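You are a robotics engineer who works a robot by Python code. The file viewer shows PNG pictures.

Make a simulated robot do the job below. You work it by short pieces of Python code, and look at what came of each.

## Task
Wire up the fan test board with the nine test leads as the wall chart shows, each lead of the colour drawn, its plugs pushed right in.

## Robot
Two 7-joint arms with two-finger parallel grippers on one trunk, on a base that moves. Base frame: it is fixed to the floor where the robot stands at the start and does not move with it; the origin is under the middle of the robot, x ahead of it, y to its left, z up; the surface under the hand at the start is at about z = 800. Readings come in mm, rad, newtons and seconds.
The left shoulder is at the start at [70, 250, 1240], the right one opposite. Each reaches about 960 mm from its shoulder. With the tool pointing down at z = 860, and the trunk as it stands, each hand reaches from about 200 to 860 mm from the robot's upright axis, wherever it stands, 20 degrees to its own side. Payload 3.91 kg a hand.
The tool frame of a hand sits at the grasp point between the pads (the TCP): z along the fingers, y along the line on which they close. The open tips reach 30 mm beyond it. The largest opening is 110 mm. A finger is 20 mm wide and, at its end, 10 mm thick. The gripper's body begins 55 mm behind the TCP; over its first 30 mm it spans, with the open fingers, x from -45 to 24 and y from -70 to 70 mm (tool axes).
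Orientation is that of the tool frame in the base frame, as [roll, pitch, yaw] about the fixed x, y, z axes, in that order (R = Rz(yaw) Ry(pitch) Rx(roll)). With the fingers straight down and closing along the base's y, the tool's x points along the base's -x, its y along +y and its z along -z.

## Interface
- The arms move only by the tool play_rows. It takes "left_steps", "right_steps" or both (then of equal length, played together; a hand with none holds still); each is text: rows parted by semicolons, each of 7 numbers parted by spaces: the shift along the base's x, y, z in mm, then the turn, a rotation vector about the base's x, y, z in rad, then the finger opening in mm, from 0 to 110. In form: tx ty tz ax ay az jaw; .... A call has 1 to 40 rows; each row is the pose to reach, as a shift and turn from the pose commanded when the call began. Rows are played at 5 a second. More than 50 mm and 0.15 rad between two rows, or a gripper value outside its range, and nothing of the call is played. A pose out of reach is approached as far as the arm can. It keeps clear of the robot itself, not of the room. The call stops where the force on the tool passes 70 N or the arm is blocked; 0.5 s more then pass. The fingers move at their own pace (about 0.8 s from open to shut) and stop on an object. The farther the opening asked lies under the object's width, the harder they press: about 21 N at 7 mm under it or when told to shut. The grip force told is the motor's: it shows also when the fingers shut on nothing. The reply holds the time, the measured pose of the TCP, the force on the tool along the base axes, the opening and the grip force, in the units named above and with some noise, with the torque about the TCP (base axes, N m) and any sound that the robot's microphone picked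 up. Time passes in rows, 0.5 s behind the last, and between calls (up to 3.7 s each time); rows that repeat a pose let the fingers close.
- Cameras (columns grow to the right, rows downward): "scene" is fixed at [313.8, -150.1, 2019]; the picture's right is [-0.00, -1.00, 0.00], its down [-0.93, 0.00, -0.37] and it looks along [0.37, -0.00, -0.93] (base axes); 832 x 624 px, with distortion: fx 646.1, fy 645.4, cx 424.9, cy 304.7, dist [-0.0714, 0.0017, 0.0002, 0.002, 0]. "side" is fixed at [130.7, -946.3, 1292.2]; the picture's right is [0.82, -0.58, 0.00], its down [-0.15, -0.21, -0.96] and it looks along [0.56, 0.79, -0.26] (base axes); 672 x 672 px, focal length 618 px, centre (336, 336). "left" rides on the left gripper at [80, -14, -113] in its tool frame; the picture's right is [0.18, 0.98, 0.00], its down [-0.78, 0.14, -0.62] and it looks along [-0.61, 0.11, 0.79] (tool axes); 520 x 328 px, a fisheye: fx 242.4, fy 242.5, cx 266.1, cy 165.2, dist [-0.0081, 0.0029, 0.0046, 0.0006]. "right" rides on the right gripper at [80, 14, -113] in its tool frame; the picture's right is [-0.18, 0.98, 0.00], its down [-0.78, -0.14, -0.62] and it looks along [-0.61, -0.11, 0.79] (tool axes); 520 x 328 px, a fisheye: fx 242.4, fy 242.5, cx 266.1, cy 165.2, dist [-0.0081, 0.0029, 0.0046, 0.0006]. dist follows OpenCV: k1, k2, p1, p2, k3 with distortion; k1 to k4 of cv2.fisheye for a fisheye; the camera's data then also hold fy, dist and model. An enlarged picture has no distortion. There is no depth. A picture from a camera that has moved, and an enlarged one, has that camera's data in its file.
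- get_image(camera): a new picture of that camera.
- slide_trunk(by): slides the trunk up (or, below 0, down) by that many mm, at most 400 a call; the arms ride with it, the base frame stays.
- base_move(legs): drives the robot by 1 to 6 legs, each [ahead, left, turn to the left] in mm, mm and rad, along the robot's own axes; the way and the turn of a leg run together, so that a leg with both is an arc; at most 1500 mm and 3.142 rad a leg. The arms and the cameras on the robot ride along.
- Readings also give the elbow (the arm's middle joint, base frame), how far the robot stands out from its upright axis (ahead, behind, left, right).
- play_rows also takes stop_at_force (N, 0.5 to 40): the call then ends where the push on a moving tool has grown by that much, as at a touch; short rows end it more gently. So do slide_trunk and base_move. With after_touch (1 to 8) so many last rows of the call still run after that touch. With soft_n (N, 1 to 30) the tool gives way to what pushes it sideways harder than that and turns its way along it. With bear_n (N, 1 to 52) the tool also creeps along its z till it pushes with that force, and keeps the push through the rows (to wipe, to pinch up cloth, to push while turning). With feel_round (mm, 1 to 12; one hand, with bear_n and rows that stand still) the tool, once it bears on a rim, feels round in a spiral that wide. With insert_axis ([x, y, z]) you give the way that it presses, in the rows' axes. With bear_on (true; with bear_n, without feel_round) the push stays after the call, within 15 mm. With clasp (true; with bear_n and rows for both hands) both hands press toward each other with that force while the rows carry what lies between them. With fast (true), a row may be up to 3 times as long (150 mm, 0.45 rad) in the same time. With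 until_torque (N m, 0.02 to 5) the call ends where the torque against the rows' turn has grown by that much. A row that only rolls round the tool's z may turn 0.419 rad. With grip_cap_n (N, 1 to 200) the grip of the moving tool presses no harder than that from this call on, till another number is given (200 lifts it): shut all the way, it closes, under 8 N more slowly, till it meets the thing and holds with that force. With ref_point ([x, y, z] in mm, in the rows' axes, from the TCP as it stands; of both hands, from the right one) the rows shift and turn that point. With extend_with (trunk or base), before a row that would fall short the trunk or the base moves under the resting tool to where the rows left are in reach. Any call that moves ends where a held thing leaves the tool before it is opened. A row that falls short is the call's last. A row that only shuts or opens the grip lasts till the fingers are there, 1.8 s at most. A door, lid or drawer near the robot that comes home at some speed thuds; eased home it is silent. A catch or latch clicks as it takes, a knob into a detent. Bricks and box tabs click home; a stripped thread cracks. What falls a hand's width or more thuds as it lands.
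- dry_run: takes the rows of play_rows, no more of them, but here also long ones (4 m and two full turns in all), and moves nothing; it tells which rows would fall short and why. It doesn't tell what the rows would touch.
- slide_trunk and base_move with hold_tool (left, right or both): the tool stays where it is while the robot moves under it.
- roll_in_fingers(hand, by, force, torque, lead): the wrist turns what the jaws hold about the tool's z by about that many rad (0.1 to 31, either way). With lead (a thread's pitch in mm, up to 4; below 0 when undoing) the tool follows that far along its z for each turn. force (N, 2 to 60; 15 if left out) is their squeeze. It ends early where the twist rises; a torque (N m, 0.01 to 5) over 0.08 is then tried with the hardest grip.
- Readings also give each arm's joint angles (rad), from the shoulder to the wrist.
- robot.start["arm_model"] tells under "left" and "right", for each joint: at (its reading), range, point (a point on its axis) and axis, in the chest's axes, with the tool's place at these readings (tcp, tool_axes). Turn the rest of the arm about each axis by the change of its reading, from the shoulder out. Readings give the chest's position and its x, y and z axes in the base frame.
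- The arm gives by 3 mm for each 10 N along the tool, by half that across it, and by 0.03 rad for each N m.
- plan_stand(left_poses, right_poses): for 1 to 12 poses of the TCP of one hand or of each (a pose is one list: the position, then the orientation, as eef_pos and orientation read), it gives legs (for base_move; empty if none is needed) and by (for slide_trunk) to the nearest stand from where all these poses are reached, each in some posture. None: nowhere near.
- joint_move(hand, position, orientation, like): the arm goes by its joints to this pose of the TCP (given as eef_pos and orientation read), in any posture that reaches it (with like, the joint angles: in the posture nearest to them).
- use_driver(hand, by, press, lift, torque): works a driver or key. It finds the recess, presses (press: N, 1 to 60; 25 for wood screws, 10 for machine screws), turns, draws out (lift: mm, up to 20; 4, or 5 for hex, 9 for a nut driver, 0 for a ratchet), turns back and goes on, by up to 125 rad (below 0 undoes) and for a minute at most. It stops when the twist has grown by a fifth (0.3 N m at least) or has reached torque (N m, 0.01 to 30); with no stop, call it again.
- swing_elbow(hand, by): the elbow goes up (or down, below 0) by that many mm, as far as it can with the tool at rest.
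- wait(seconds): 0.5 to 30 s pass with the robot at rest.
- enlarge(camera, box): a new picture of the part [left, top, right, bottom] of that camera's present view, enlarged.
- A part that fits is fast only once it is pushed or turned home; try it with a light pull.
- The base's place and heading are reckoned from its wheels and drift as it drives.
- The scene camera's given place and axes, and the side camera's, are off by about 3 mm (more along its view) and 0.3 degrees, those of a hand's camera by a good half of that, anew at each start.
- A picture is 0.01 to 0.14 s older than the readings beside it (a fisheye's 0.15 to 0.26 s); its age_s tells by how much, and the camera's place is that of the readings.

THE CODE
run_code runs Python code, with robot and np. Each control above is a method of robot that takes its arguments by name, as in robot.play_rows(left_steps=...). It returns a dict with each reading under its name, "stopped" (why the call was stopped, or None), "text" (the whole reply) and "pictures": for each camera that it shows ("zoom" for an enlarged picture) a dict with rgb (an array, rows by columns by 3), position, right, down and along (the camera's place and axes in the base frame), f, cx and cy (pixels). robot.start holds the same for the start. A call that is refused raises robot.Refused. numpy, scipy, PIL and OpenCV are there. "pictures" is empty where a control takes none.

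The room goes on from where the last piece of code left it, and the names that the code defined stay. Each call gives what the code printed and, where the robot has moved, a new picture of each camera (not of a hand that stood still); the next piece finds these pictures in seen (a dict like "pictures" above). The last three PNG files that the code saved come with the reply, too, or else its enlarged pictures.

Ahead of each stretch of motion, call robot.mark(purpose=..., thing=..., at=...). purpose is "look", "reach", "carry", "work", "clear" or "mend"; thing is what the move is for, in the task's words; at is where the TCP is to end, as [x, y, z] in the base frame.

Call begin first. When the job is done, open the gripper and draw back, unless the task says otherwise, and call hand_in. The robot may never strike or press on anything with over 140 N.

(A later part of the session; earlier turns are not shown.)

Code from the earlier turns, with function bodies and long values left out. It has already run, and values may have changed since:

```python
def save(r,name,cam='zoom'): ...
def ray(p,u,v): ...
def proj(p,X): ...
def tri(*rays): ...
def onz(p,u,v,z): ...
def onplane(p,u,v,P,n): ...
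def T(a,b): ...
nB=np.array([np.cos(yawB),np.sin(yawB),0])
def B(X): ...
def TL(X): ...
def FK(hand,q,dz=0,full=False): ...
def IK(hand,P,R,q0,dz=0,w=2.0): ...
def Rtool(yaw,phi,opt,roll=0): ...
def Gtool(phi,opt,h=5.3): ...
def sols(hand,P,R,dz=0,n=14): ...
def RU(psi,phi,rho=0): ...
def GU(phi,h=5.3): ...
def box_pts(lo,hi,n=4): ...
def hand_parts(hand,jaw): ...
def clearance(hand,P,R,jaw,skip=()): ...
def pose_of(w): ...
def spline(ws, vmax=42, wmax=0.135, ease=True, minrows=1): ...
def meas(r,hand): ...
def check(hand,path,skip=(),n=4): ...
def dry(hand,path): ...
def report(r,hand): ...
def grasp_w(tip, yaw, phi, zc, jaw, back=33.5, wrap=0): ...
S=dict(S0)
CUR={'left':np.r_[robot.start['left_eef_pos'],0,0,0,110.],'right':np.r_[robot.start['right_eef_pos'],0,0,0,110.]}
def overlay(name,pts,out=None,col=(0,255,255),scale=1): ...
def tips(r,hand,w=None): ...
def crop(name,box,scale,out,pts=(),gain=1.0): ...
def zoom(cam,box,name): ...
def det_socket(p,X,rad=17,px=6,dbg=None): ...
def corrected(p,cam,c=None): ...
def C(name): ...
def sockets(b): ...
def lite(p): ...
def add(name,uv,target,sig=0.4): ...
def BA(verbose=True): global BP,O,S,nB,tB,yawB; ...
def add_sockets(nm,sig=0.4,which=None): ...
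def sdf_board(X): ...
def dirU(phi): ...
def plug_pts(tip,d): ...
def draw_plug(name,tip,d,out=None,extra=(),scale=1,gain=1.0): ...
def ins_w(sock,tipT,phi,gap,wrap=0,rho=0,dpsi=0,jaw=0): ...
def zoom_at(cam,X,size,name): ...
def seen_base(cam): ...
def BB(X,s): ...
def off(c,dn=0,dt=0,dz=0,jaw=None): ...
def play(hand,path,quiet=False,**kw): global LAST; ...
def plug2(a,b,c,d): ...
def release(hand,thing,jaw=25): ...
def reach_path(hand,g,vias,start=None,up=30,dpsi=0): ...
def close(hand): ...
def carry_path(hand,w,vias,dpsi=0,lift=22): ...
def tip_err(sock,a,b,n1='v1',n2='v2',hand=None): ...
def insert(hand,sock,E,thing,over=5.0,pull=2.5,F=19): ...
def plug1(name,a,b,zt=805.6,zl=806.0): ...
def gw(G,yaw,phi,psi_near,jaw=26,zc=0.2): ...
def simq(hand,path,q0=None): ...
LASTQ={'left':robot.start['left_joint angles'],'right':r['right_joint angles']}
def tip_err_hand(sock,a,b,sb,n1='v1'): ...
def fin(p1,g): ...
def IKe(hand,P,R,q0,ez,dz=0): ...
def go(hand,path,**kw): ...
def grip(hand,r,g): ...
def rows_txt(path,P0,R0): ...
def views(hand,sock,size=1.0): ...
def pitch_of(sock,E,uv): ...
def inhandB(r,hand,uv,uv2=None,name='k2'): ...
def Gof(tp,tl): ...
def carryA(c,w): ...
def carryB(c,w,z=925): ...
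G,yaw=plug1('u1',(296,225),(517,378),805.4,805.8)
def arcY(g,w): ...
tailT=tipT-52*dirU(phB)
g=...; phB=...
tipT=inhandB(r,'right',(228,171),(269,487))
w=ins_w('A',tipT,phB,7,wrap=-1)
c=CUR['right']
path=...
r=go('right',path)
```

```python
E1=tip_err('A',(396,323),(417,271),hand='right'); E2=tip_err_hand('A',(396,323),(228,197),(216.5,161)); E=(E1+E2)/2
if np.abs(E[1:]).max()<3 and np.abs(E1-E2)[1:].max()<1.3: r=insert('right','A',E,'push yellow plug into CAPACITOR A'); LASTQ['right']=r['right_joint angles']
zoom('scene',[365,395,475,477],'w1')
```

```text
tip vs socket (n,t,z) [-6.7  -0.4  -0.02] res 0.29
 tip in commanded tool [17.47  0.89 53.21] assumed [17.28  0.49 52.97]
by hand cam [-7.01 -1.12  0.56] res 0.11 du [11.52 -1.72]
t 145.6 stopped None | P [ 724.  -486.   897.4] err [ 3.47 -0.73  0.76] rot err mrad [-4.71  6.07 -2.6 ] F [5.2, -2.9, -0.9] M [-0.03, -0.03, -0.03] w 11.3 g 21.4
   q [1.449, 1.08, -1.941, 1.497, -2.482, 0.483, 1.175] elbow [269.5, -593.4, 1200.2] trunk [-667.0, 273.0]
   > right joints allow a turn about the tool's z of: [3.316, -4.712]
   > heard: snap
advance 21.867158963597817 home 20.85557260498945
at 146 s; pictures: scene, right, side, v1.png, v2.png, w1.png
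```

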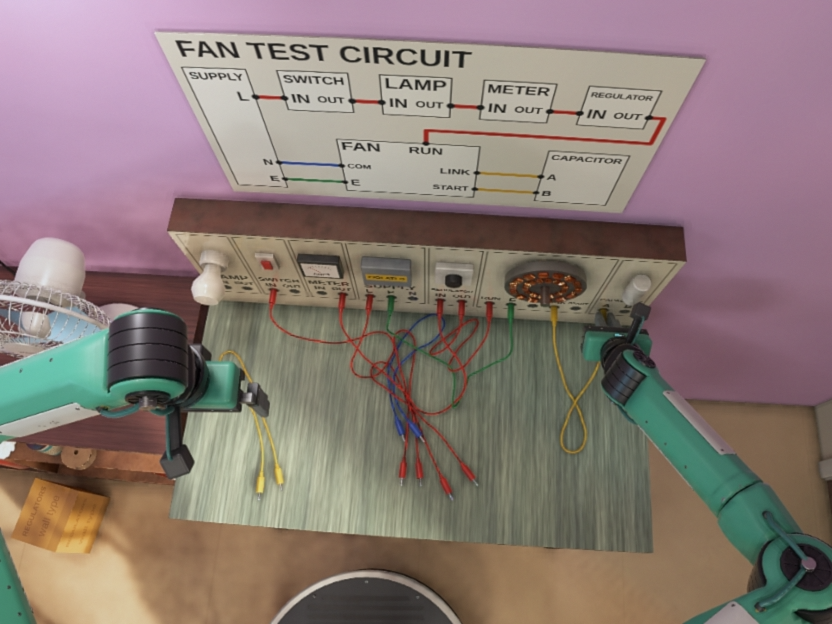

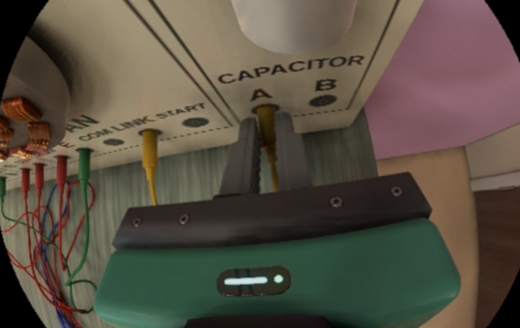

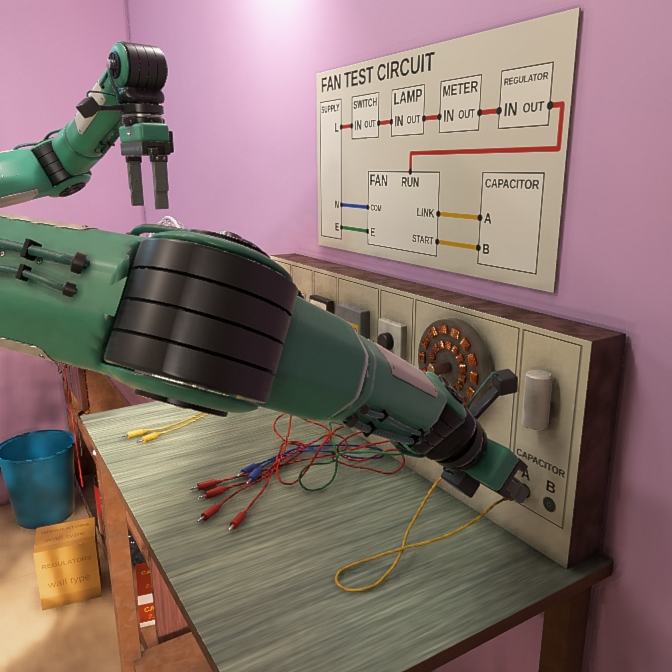

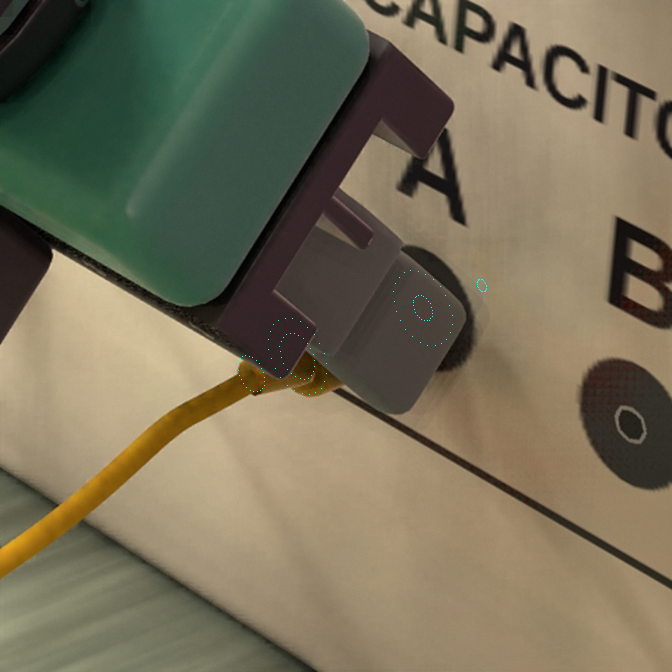

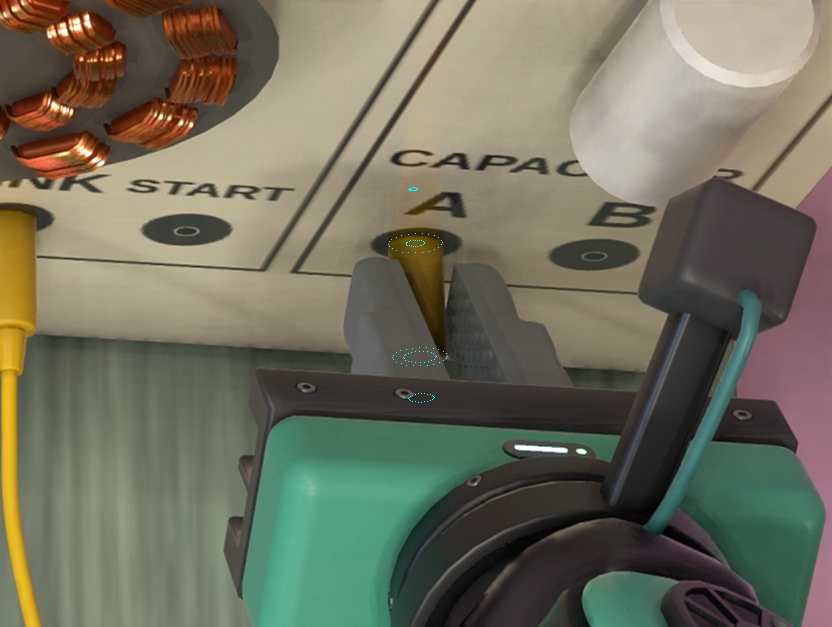

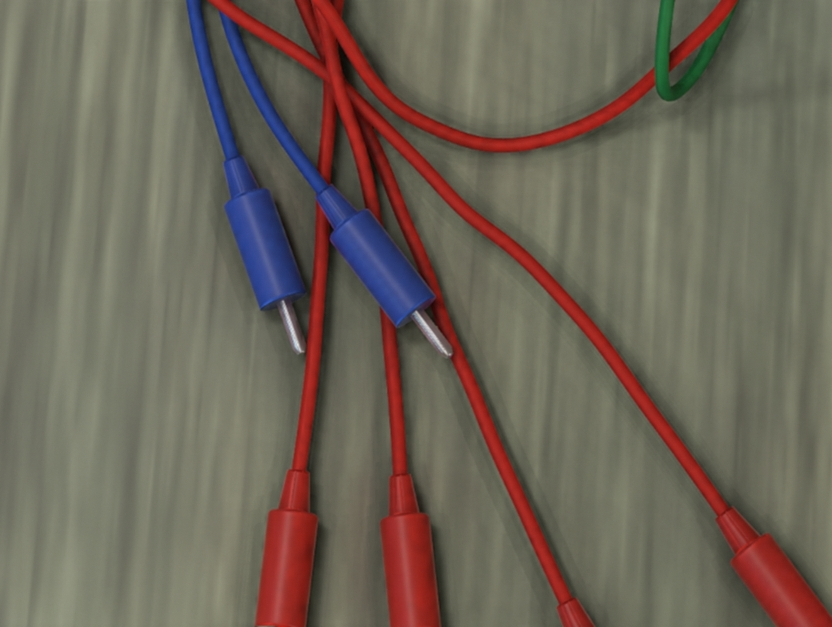

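```python
zoom('side',[215,435,295,515],'w2'); zoom('scene',[335,305,505,433],'w3'); zoom('scene',[375,435,495,525],'w4')
```

```text
at 146 s; pictures: w2.png, w3.png, w4.png
```

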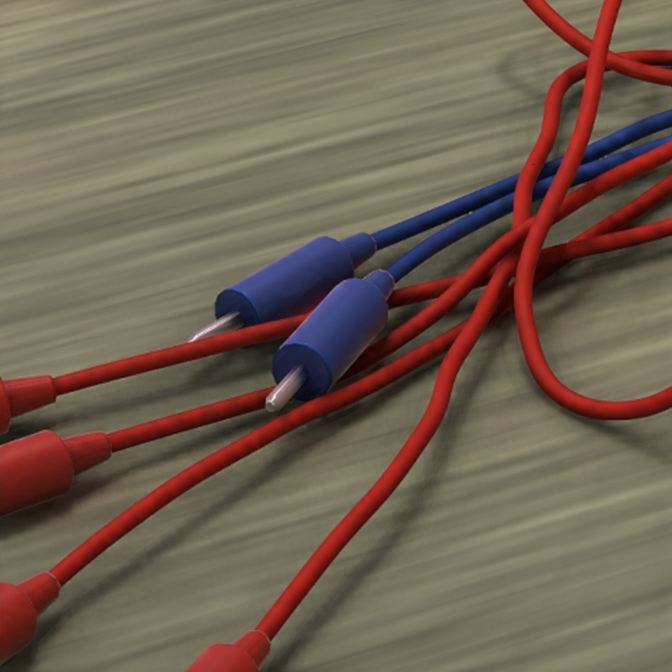

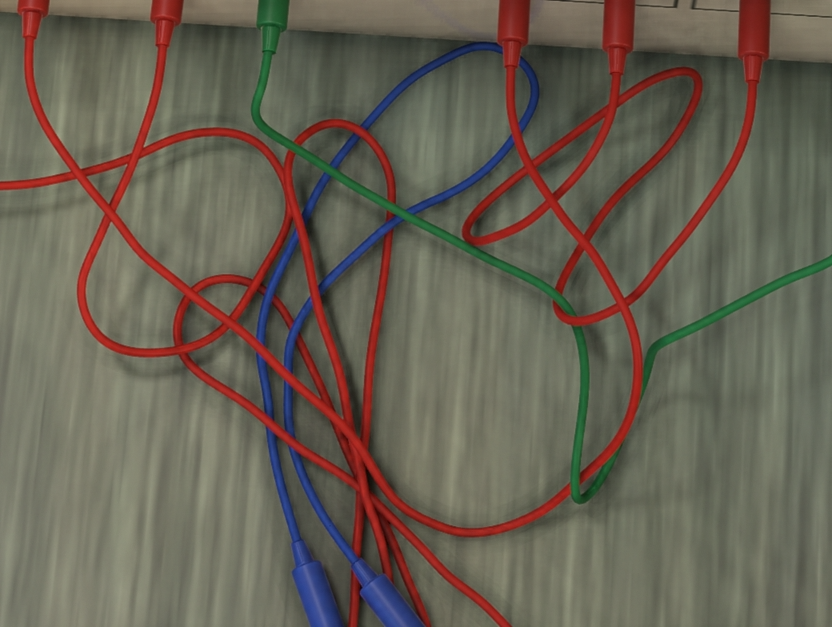

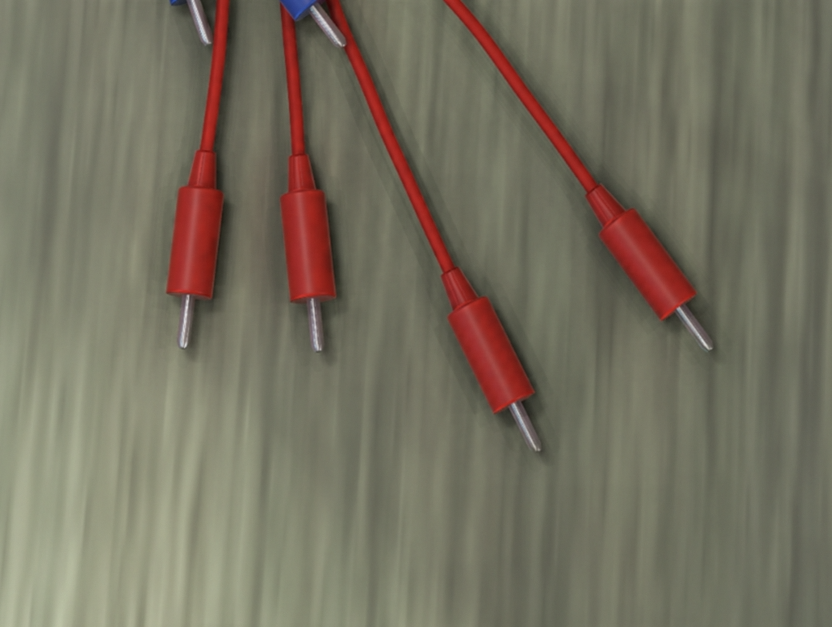

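```python
tp,tl,yaw=plug2(('w1',451,355),('w2',270,407),('w1',327,191),('w2',387,280))
d3=(tp-tl)/np.linalg.norm(tp-tl); Gm=tp-29*d3; print(Gm)
def vert(G,psi,jaw,below=3.0): return np.r_[G[0],G[1],G[2]-below+30,psi,0,0,jaw]
g=vert(Gm,yaw,21); print(g)
c=off(CUR['right'],1.5,0,0,25)
path=fin(spline([c,off(c,-34,0,24),np.r_[610,-310,940,(c[3]+g[3])/2,-0.35,0,23],g+[3,-18,58,-0.04,-0.05,0,0],g+[0,0,17,0,0,0,0]]),g); check('right',path[1:])
release('right','yellow lead plug in CAPACITOR A')
robot.mark(purpose='mend',thing='blue plug swept onto the red cables',at=g[:3].tolist())
r=go('right',path); r=grip('right',r,g); zoom('right',[190,50,350,190],'k2'); zoom('side',[215,435,295,515],'w2')
```

```text
tip [ 521.89 -148.94  809.58] tail [ 562.93 -118.22  810.27] len 51.3 yaw -143.2 [0.31 0.29]
[ 545.11 -131.56  809.97]
[ 545.11 -131.56  836.97   -2.5     0.      0.     21.  ]
clear: [(7.0, 'fing', 'table', 15), (20.8, 'fing', 'plug A', 0), (42.2, 'fing', 'face', 0), (52.8, 'cam', 'cap', 0)]
t 150.1 stopped None | P [ 546.7 -130.7  840. ] err [1.59 0.86 3.03] rot err mrad [-0.91  5.56 -2.61] F [0.3, -2.3, 7.2] M [0.04, 0.06, 0.03] w 20.6 g 0.1
   q [1.532, 0.52, -2.063, 1.738, -1.7, 1.075, 0.618] elbow [424.6, -433.9, 1210.9] trunk [-667.0, 273.0]
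   > right joints allow a turn about the tool's z of: [2.443, -3.491]
t 150.9 stopped None | P [ 545.5 -129.7  838. ] err [0.39 1.86 1.03] rot err mrad [-1.32  7.76  0.38] F [-0.5, 1.1, 1.9] M [0.02, 0.04, -0.01] w 11.0 g 21.3
   q [1.529, 0.517, -2.063, 1.737, -1.702, 1.073, 0.62] elbow [427.5, -432.6, 1211.5] trunk [-667.0, 273.0]
   > right joints allow a turn about the tool's z of: [2.443, -3.491]
at 151 s; pictures: scene, right, side, k2.png, w2.png
```

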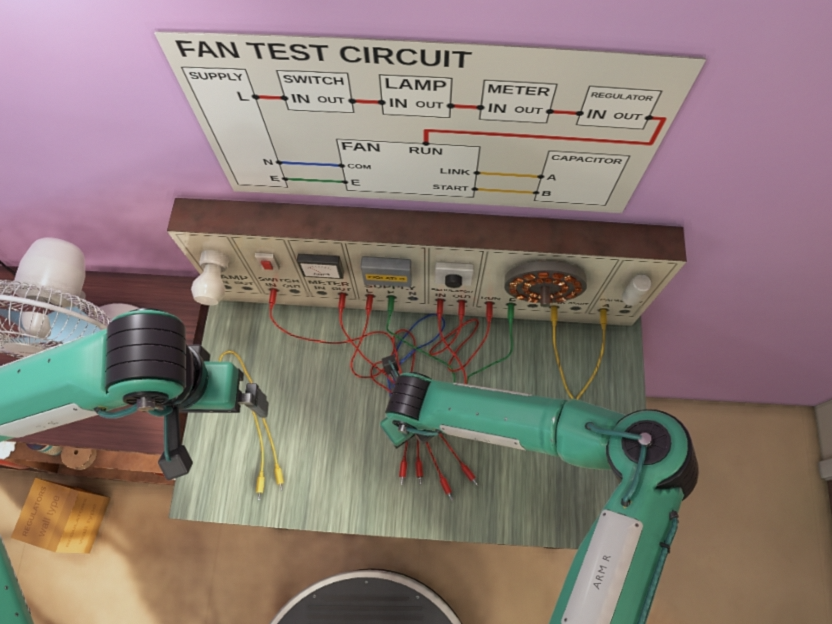

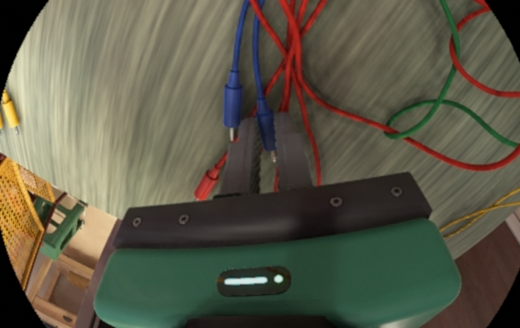

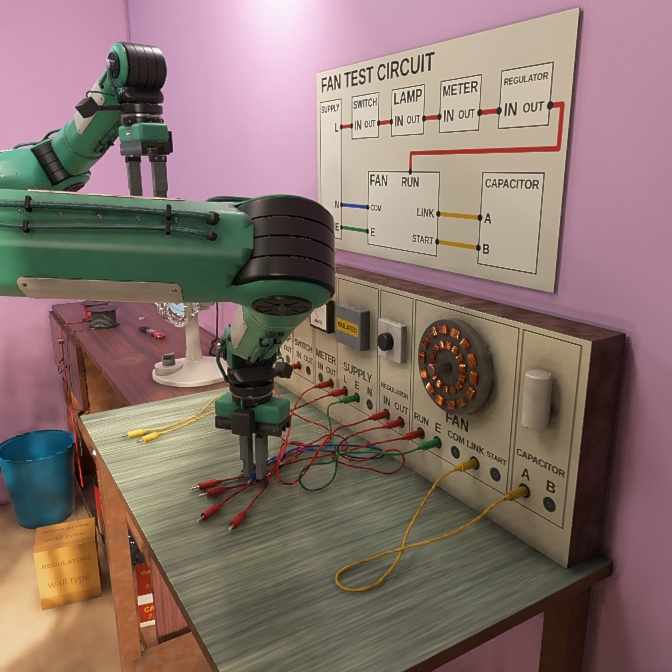

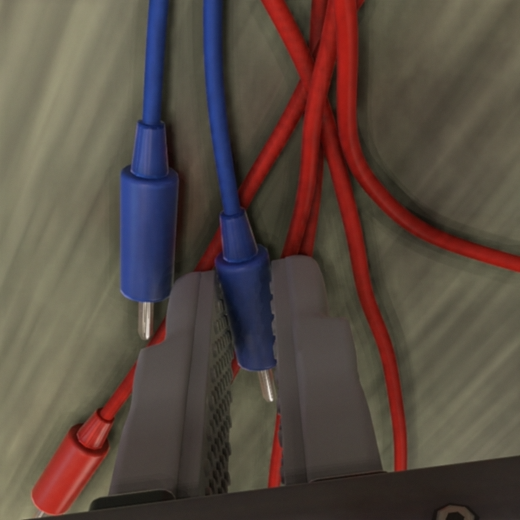

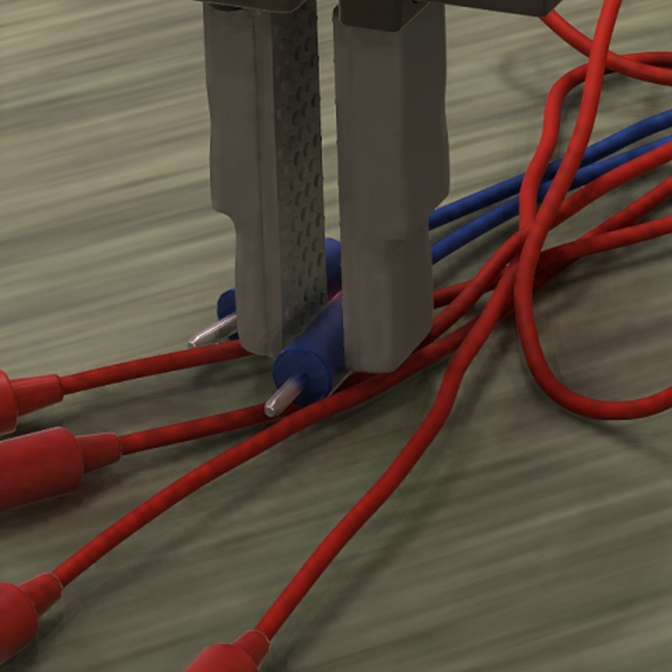

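```python
c=CUR['right'].copy(); psi2=np.radians(-218)
e=np.r_[526,-30,833.6,psi2,0,0,0]
path=spline([c,c+[-2,2,22,-0.08,0,0,0],np.r_[520,-80,868,(c[3]+psi2)/2,0,0,0],e+[0,0,14,0.04,0,0,0]],vmax=30)
path=np.vstack([path,e+[0,0,5,0,0,0,0],e]); check('right',path)
robot.mark(purpose='mend',thing='blue plug laid back clear of the red cables',at=e[:3].tolist())
r=go('right',path)
zoom('scene',[375,435,495,525],'w4'); zoom('side',[180,420,300,540],'w2')
```

```text
clear: [(3.6, 'fing', 'table', 13), (88.6, 'body', 'table', 13), (99.6, 'box', 'table', 13), (113.6, 'cam', 'supply', 1)]
t 154.3 stopped None | P [526.3 -27.9 834.9] err [0.3 2.1 1.3] rot err mrad [6.18 5.32 0.22] F [0.0, 0.3, 3.7] M [0.0, 0.02, -0.04] w 11.0 g 20.8
   q [1.475, 0.316, -1.991, 1.682, -1.723, 1.131, 2.08] elbow [453.5, -357.9, 1185.1] trunk [-667.0, 273.0]
   > right joints allow a turn about the tool's z of: [0.873, -5.061]
at 154 s; pictures: scene, right, side, w4.png, w2.png
```

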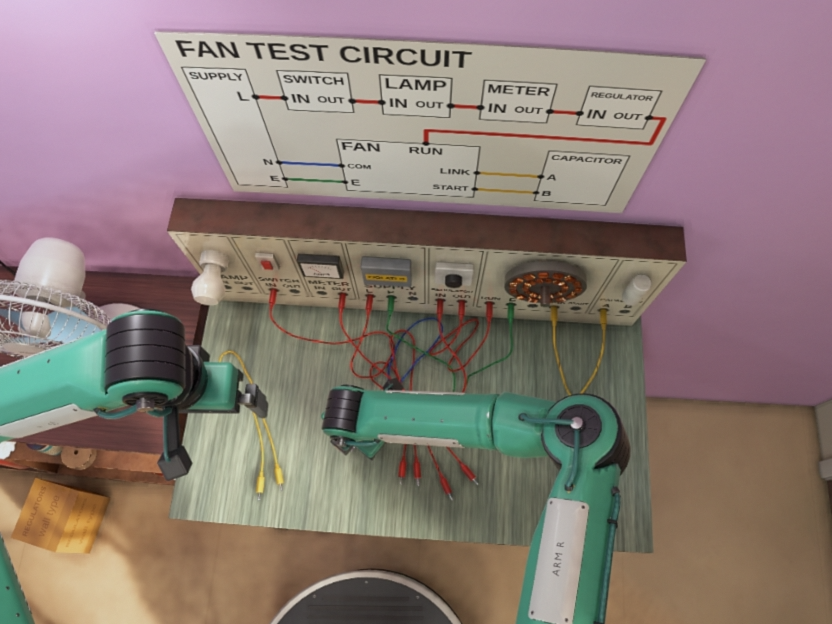

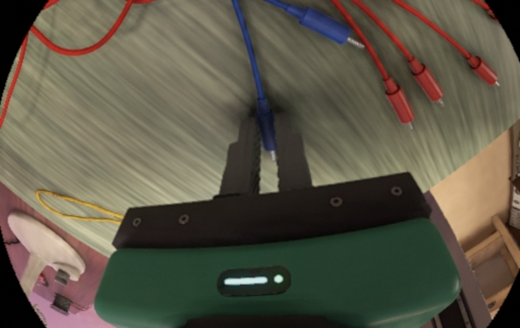

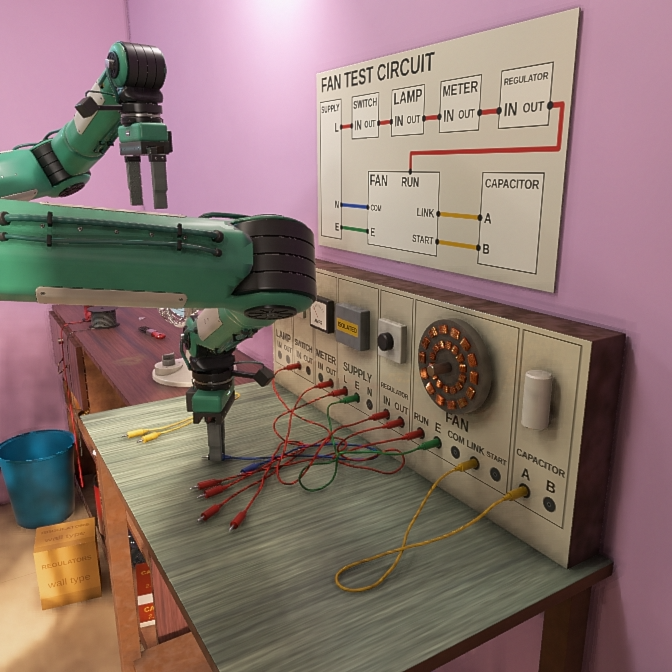

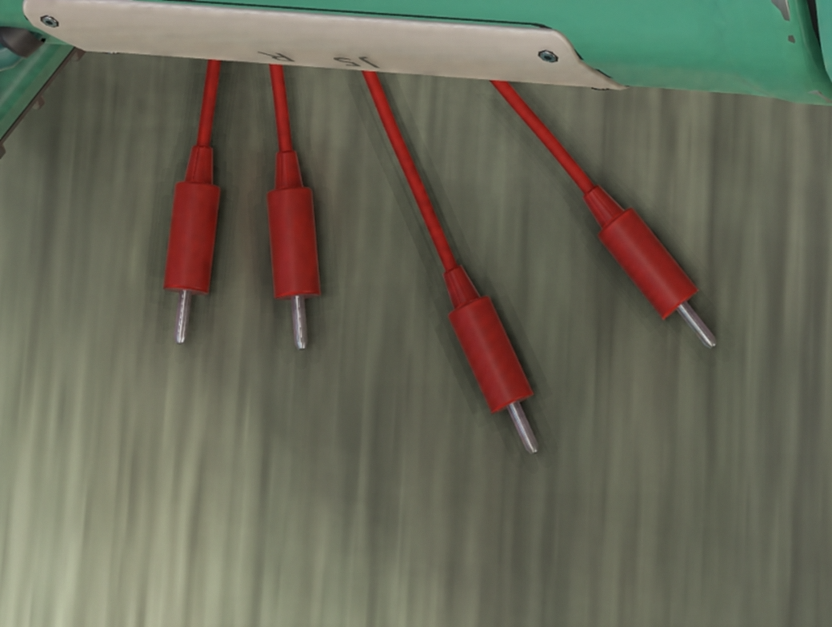

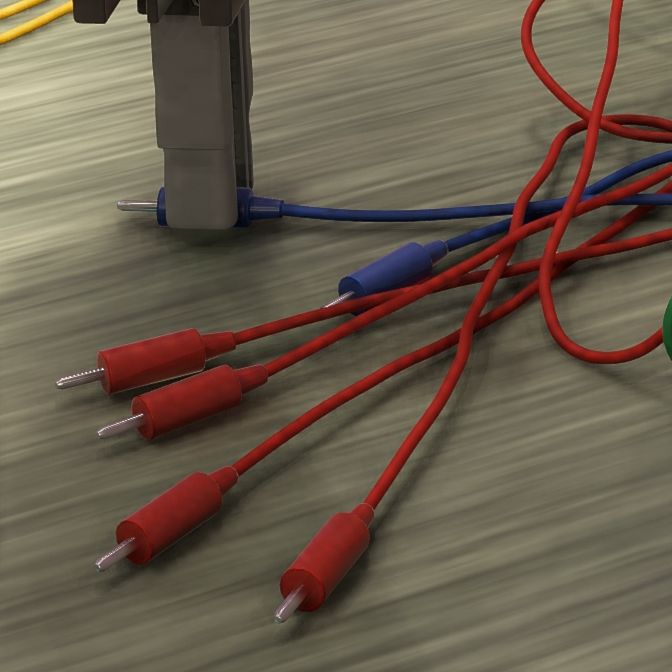

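```python
tp,tl,yaw=plug2(('w4',302,348),('w2',98,434),('w4',287,152),('w2',265,373)); G=Gof(tp,tl)+[0,-1.5]
phA=np.radians(41)
g=gw(G,yaw,phA,-3.1,jaw=20); print(g)
c=CUR['right'].copy(); c[6]=24; c[2]+=1
path=fin(spline([c,c+[0,0,26,0.04,0,0,0],g+[12,22,52,-0.14,-0.15,0,0],g+[0,0,17,0,0,0,0]]),g); print(len(path)); check('right',path[1:],n=3)
tipT=GU(phA,5.3)+34*dirU(phA)+[0,-0.4,0]
w=ins_w('MET_IN',tipT,phA,8); print(clearance('right',*pose_of(off(w,22)),11)[:4])
def carryA2(c,w,via): return spline([c,c+[3,0,26,0.04,0,0,0],np.r_[via,(c[3]+w[3])/2,0.42,0,0],off(w,-28,0,7)+[0,0,0,-0.08,0,0,0],w])
p2=carryA2(g,w,[590,-15,925]); check('right',p2)
print(simq('right',np.vstack([path,p2]))[::4])
d=dry('right',np.vstack([path,p2]))
if 'every row' in d['text']:
    robot.mark(purpose='clear',thing='blue plug',at=(c[:3]+[0,0,26]).tolist()); play('right',[c,c],quiet=True)
    robot.mark(purpose='reach',thing='fourth red lead, first plug',at=g[:3].tolist())
    r=go('right',path); r=grip('right',r,g)
```

```text
tip [ 443.05 -137.75  806.12] tail [ 494.45 -133.59  805.92] len 51.6 yaw -175.4 [0.21 0.06]
[ 488.32 -135.59  829.4    -3.06    0.72    0.     20.  ]
14
clear: [(0.2, 'fing', 'table', 12), (41.4, 'cam', 'table', 12), (53.9, 'body', 'table', 12)]
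[(4.9, 'fing', 'face'), (19.9, 'fing', 'plug MET_OUT'), (25.0, 'box', 'meter'), (40.7, 'body', 'meter')]
clear: [(14.3, 'fing', 'table', 0), (25.4, 'fing', 'plug MET_OUT', 25), (26.9, 'fing', 'face', 25), (46.7, 'box', 'meter', 25)]
[[ 1.48  0.31 -1.99  1.67 -1.72  1.14  2.06  0.01]
 [ 1.46  0.45 -1.9   1.65 -1.42  1.22  1.47  0.08]
 [ 1.39  0.47 -1.86  1.49 -1.17  1.53  0.95  0.06]
 [ 1.32  0.43 -1.9   1.39 -1.17  1.58  0.82  0.  ]
 [ 1.41  0.38 -1.89  1.42 -1.21  1.68  0.72  0.03]
 [ 1.49  0.23 -1.91  1.41 -1.39  1.72  0.37  0.03]
 [ 1.54  0.12 -1.92  1.39 -1.55  1.66 -0.05  0.03]
 [ 1.57  0.03 -1.97  1.33 -1.7   1.57 -0.51  0.04]
 [ 1.6  -0.04 -2.06  1.31 -1.88  1.44 -0.89  0.03]
 [ 1.62 -0.06 -2.16  1.32 -2.12  1.17 -1.18  0.03]]
dry: every row is in reach
t 158.7 stopped None | P [ 490.  -135.8  829.7] err [ 1.68 -0.21  0.3 ] rot err mrad [ 0.84  4.5  -0.87] F [-0.2, 0.3, 0.1] M [0.0, 0.0, -0.01] w 20.1 g 0.1
   q [1.333, 0.443, -1.894, 1.421, -1.164, 1.58, 0.838] elbow [428.5, -405.7, 1137.9] trunk [-667.0, 273.0]
   > right joints allow a turn about the tool's z of: [2.443, -3.84]
t 159.5 stopped None | P [ 489.8 -135.6  829.8] err [ 1.48 -0.01  0.4 ] rot err mrad [ 0.76  5.49 -0.87] F [-0.9, -0.4, 0.5] M [-0.03, 0.04, 0.0] w 10.9 g 20.2
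   q [1.333, 0.443, -1.894, 1.421, -1.164, 1.58, 0.838] elbow [428.1, -406.2, 1137.7] trunk [-667.0, 273.0]
   > right joints allow a turn about the tool's z of: [2.443, -3.84]
at 160 s; pictures: scene, right, side, k2.png
```

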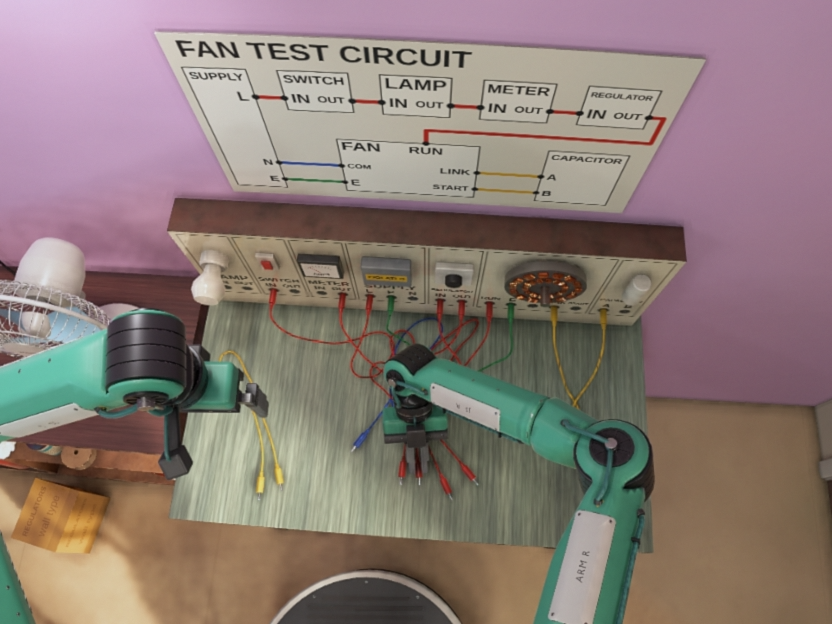

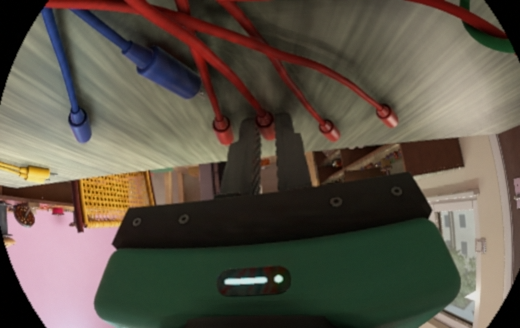

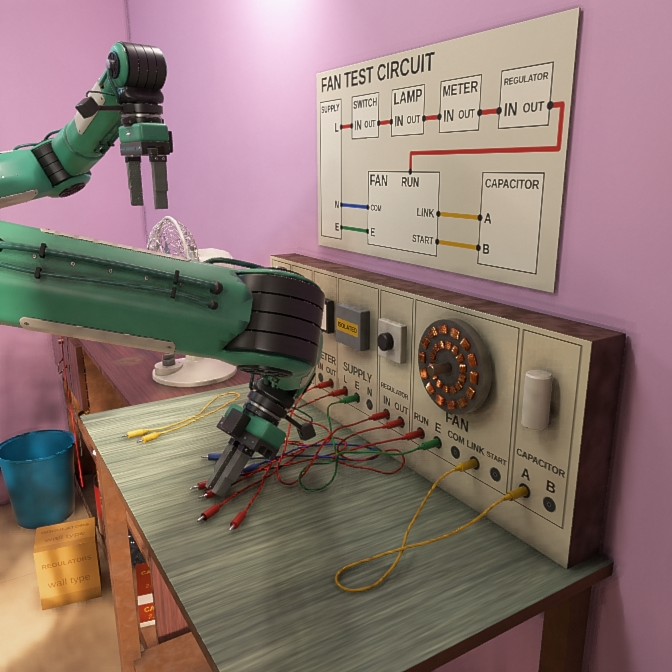

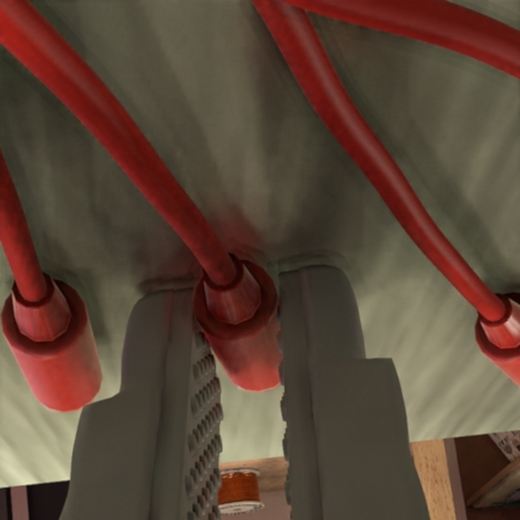

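```python
c=CUR['right']
path=spline([c,c+[4,0,26,0.04,0,0,0],np.r_[522,-112,905,-2.55,0.5,0,0],np.r_[605,-20,935,-1.35,0.42,0,0],off(w,-28,0,9)+[0,0,0,-0.08,0,0,0],w]); check('right',path)
robot.mark(purpose='carry',thing='red lead plug to METER IN',at=off(w,22)[:3].tolist())
r=go('right',path); views('right','MET_IN')
```

```text
clear: [(14.4, 'fing', 'table', 0), (25.4, 'fing', 'plug MET_OUT', 25), (26.9, 'fing', 'face', 25), (46.7, 'box', 'meter', 25)]
t 165.2 stopped None | P [742.2  53.5 899.5] err [0.7  0.96 1.29] rot err mrad [-0.94 -7.37 -1.96] F [0.3, 0.9, -1.1] M [0.0, -0.01, 0.02] w 10.9 g 20.6
   q [1.593, -0.014, -2.152, 1.234, -2.203, 0.969, -1.41] elbow [472.0, -227.2, 1229.4] trunk [-667.0, 273.0]
   > right joints allow a turn about the tool's z of: [4.887, -1.745]
at 165 s; pictures: scene, right, side, v1.png, v2.png, v3.png
```

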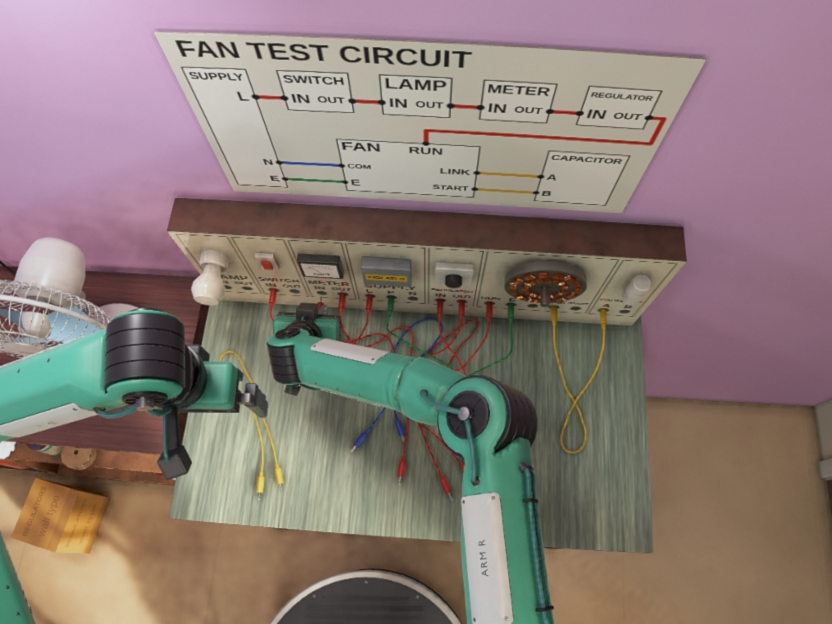

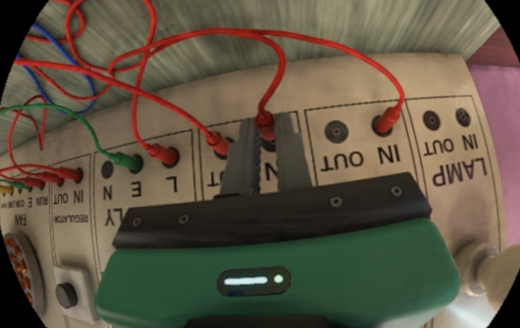

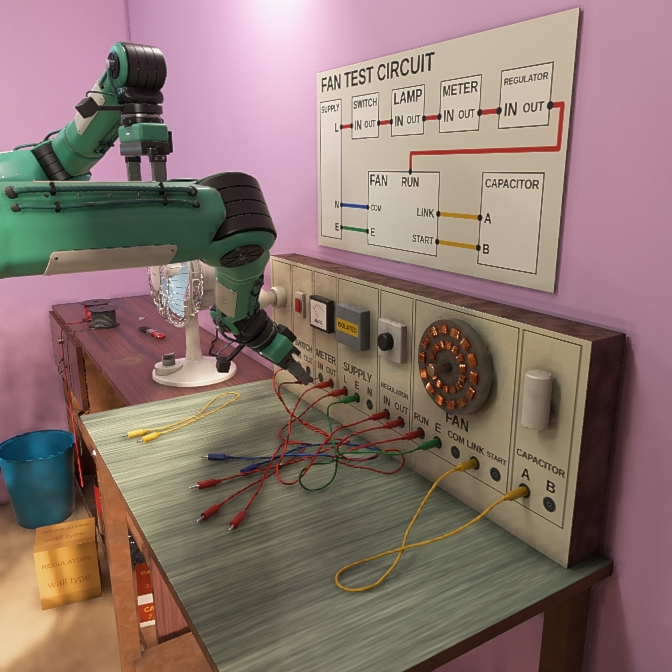

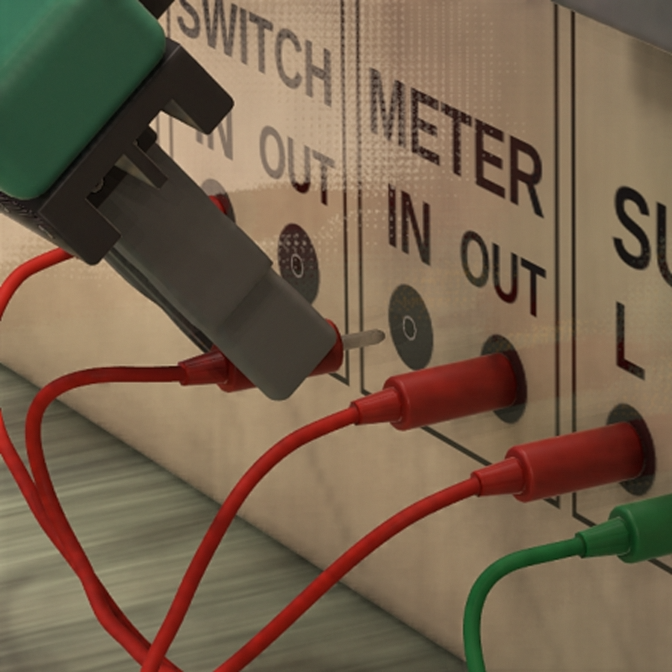

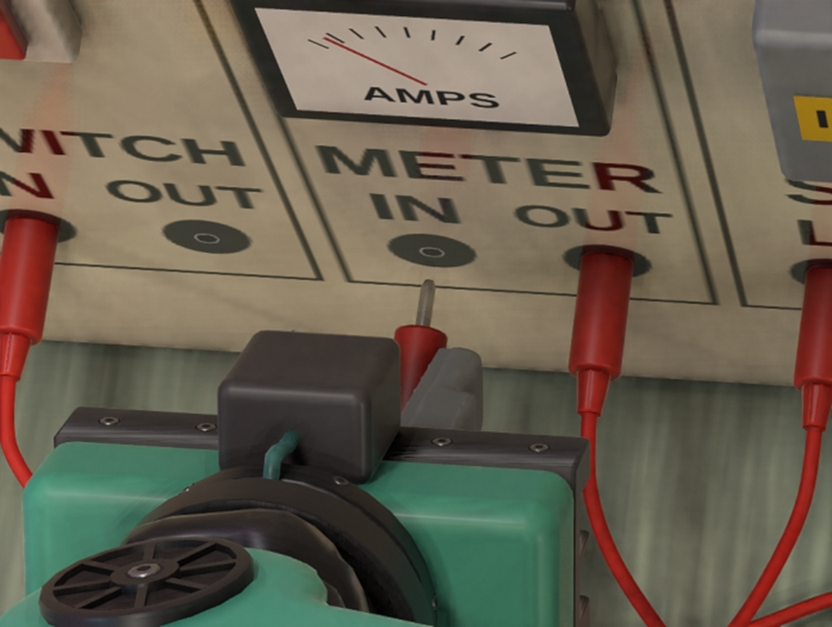

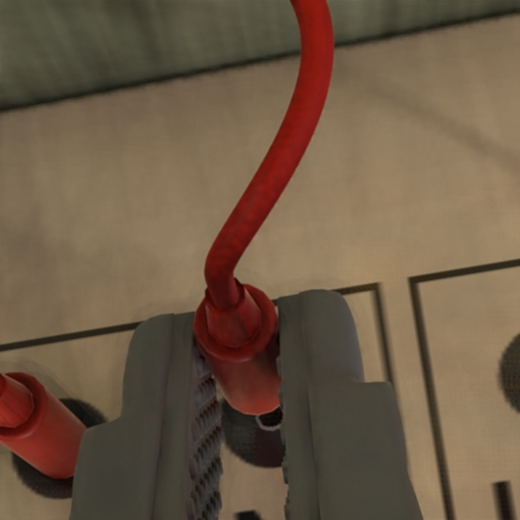

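```python
E=tip_err('MET_IN',(385,335),(429,279),hand='right'); pitch_of('MET_IN',E,(182,373))
if np.abs(E[1:]).max()<3: r=insert('right','MET_IN',E,'push red plug into METER IN'); LASTQ['right']=r['right_joint angles']
zoom('side',[185,425,305,545],'w2')
```

```text
tip vs socket (n,t,z) [-6.95 -0.2  -0.54] res 0.13
 tip in commanded tool [-19.58  -0.6   49.4 ] assumed [-19.14  -0.4   48.31]
len 52.1 pitch deg -0.9
t 168.2 stopped None | P [762.9  52.  897.7] err [ 2.98  0.48 -1.05] rot err mrad [-0.94 -7.37 -1.96] F [2.6, 0.2, -2.8] M [-0.02, 0.01, 0.07] w 10.8 g 21.4
   q [1.576, -0.028, -2.145, 1.152, -2.171, 0.935, -1.475] elbow [466.8, -221.2, 1220.6] trunk [-667.0, 273.0]
   > right joints allow a turn about the tool's z of: [4.887, -1.571]
   > heard: snap
advance 21.393888314280055 home 20.952224409451734
at 168 s; pictures: scene, right, side, v1.png, v2.png, w2.png
```

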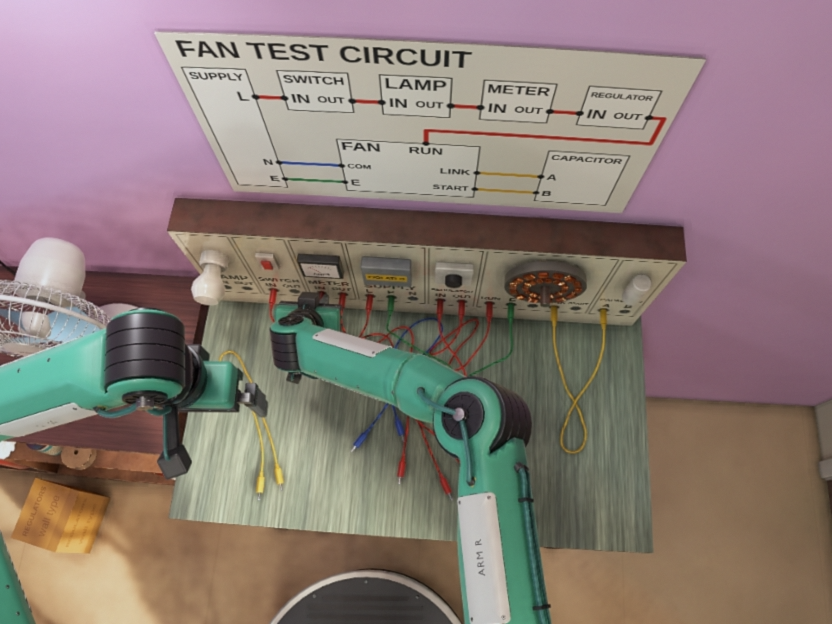

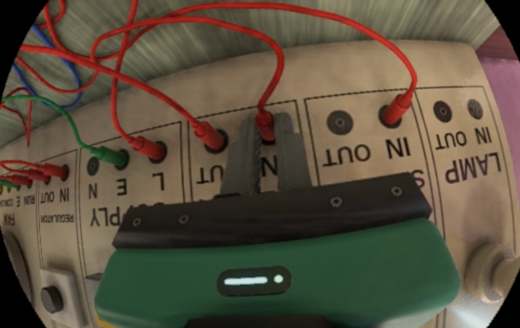

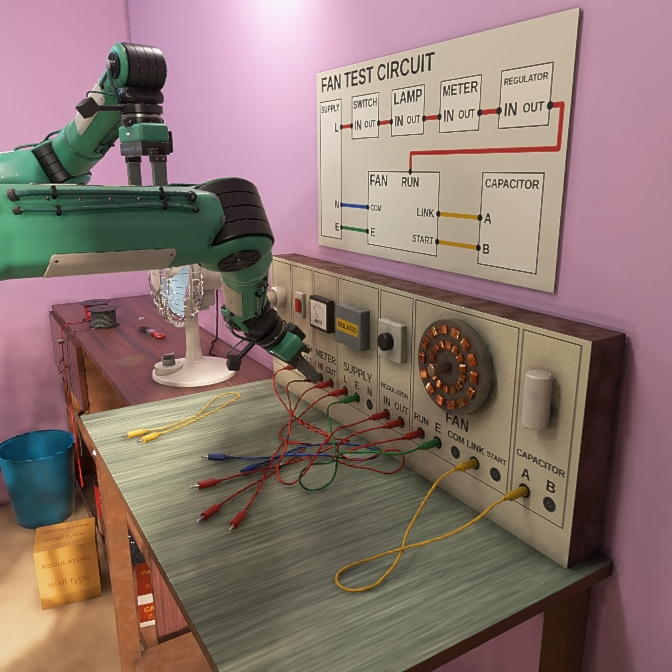

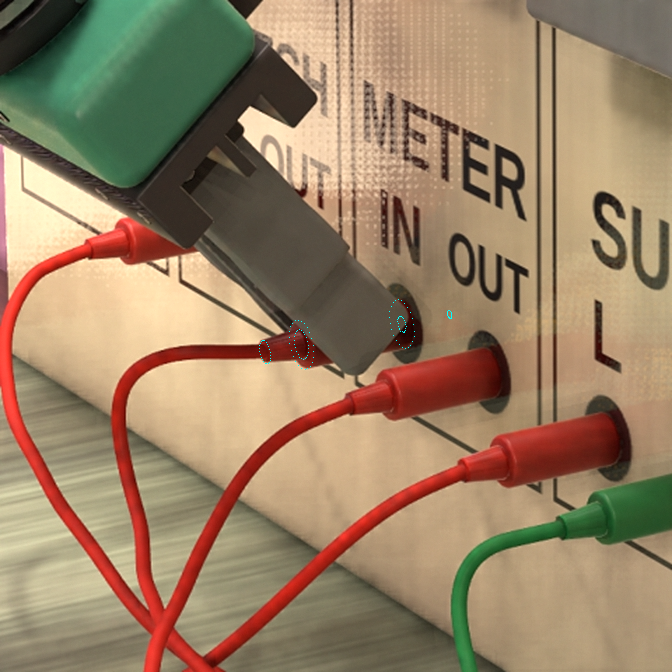

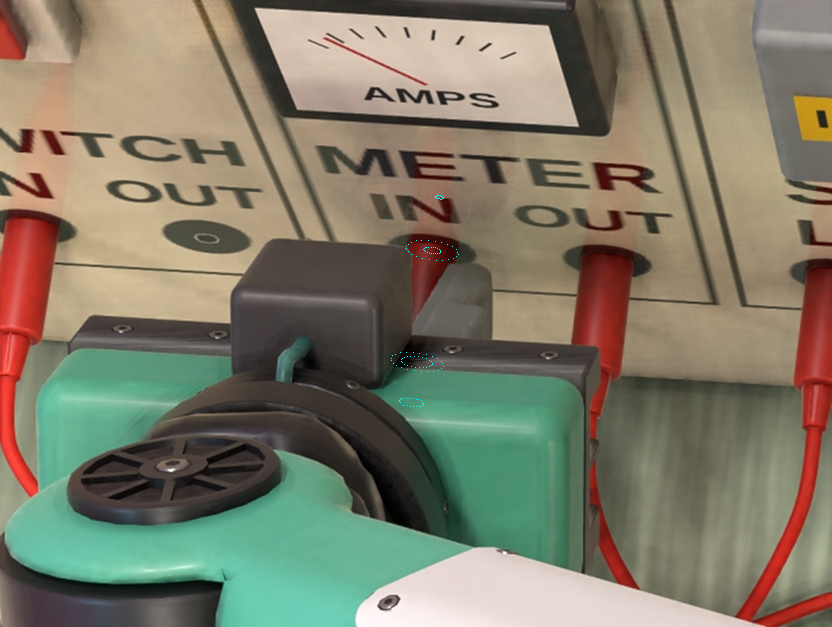

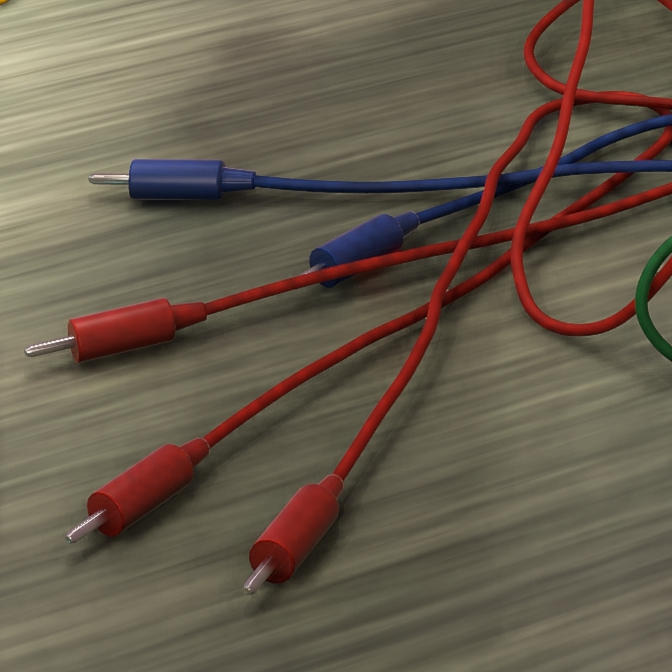

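```python
plug1('w4',(714,346),(591,190),805.6,806.3)
G,yaw=plug1('w2',(248,589),(333,481),805.6,806.3)
phA=np.radians(41)
g=gw(G,yaw,phA,-2.5,jaw=25); print(g)
c=off(CUR['right'],1.5,0,0,25)
path=fin(spline([c,off(c,-30,0,24),np.r_[605,-80,935,(c[3]+g[3])/2,0.42,0,25],g+[10,12,52,0.14,-0.08,0,0],g+[0,0,17,0,0,0,0]]),g); print(len(path)); check('right',path[1:],n=3)
tipT=GU(phA,5.0)+34.5*dirU(phA)+[0,-0.5,0]
w=ins_w('SW_OUT',tipT,phA,8); print(clearance('right',*pose_of(off(w,22)),11)[:4])
def carry_rd(c,w): return spline([c,c+[4,2,26,0.04,0,0,0],np.r_[530,-150,915,-2.0,0.5,0,0],np.r_[615,10,938,-1.0,0.45,0,0],off(w,-28,0,9)+[0,0,0,-0.08,0,0,0],w])
p2=carry_rd(g,w); check('right',p2)
d=dry('right',np.vstack([path,p2,off(w,27)]))
if 'every row' in d['text']:
    release('right','red lead plug in METER IN')
    robot.mark(purpose='reach',thing='fifth red lead, first plug',at=g[:3].tolist())
    r=go('right',path); r=grip('right',r,g)
```

```text
tip [ 443.83 -247.07  805.6 ] tail [ 484.3  -215.24  806.3 ] len 51.5 yaw -141.8 G [ 469.96 -226.52  806.05]
tip [ 443.75 -245.2   805.6 ] tail [ 483.34 -213.85  806.3 ] len 50.5 yaw -141.6 G [ 469.42 -224.87  806.05]
[ 478.94 -217.33  829.4    -2.47    0.72    0.     25.  ]
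25
clear: [(0.2, 'fing', 'table', 23), (22.6, 'fing', 'plug MET_IN', 0), (25.6, 'fing', 'plug MET_OUT', 0)]
[(5.4, 'fing', 'face'), (19.0, 'fing', 'plug SW_IN'), (24.9, 'box', 'switch'), (26.1, 'body', 'lamp')]
clear: [(14.1, 'fing', 'table', 0), (24.5, 'fing', 'plug SW_IN', 21), (27.4, 'fing', 'face', 21), (33.4, 'body', 'lamp', 21)]
dry: every row is in reach
t 174.1 stopped None | P [ 479.1 -218.   829.9] err [ 0.16 -0.67  0.5 ] rot err mrad [-1.33  8.42  2.39] F [-1.0, 0.4, -0.5] M [-0.01, 0.01, -0.02] w 24.9 g 0.1
   q [1.438, 0.471, -2.077, 1.555, -1.388, 1.663, 0.401] elbow [430.1, -415.3, 1174.8] trunk [-667.0, 273.0]
   > right joints allow a turn about the tool's z of: [2.618, -3.316]
t 174.9 stopped None | P [ 479.  -217.9  830.2] err [ 0.06 -0.57  0.8 ] rot err mrad [-1.85  1.61  1.47] F [0.6, -1.0, -0.4] M [0.02, 0.0, -0.05] w 11.3 g 21.5
   q [1.44, 0.473, -2.077, 1.562, -1.393, 1.66, 0.408] elbow [427.7, -416.3, 1173.8] trunk [-667.0, 273.0]
   > right joints allow a turn about the tool's z of: [2.618, -3.316]
at 175 s; pictures: scene, right, side, k2.png
```

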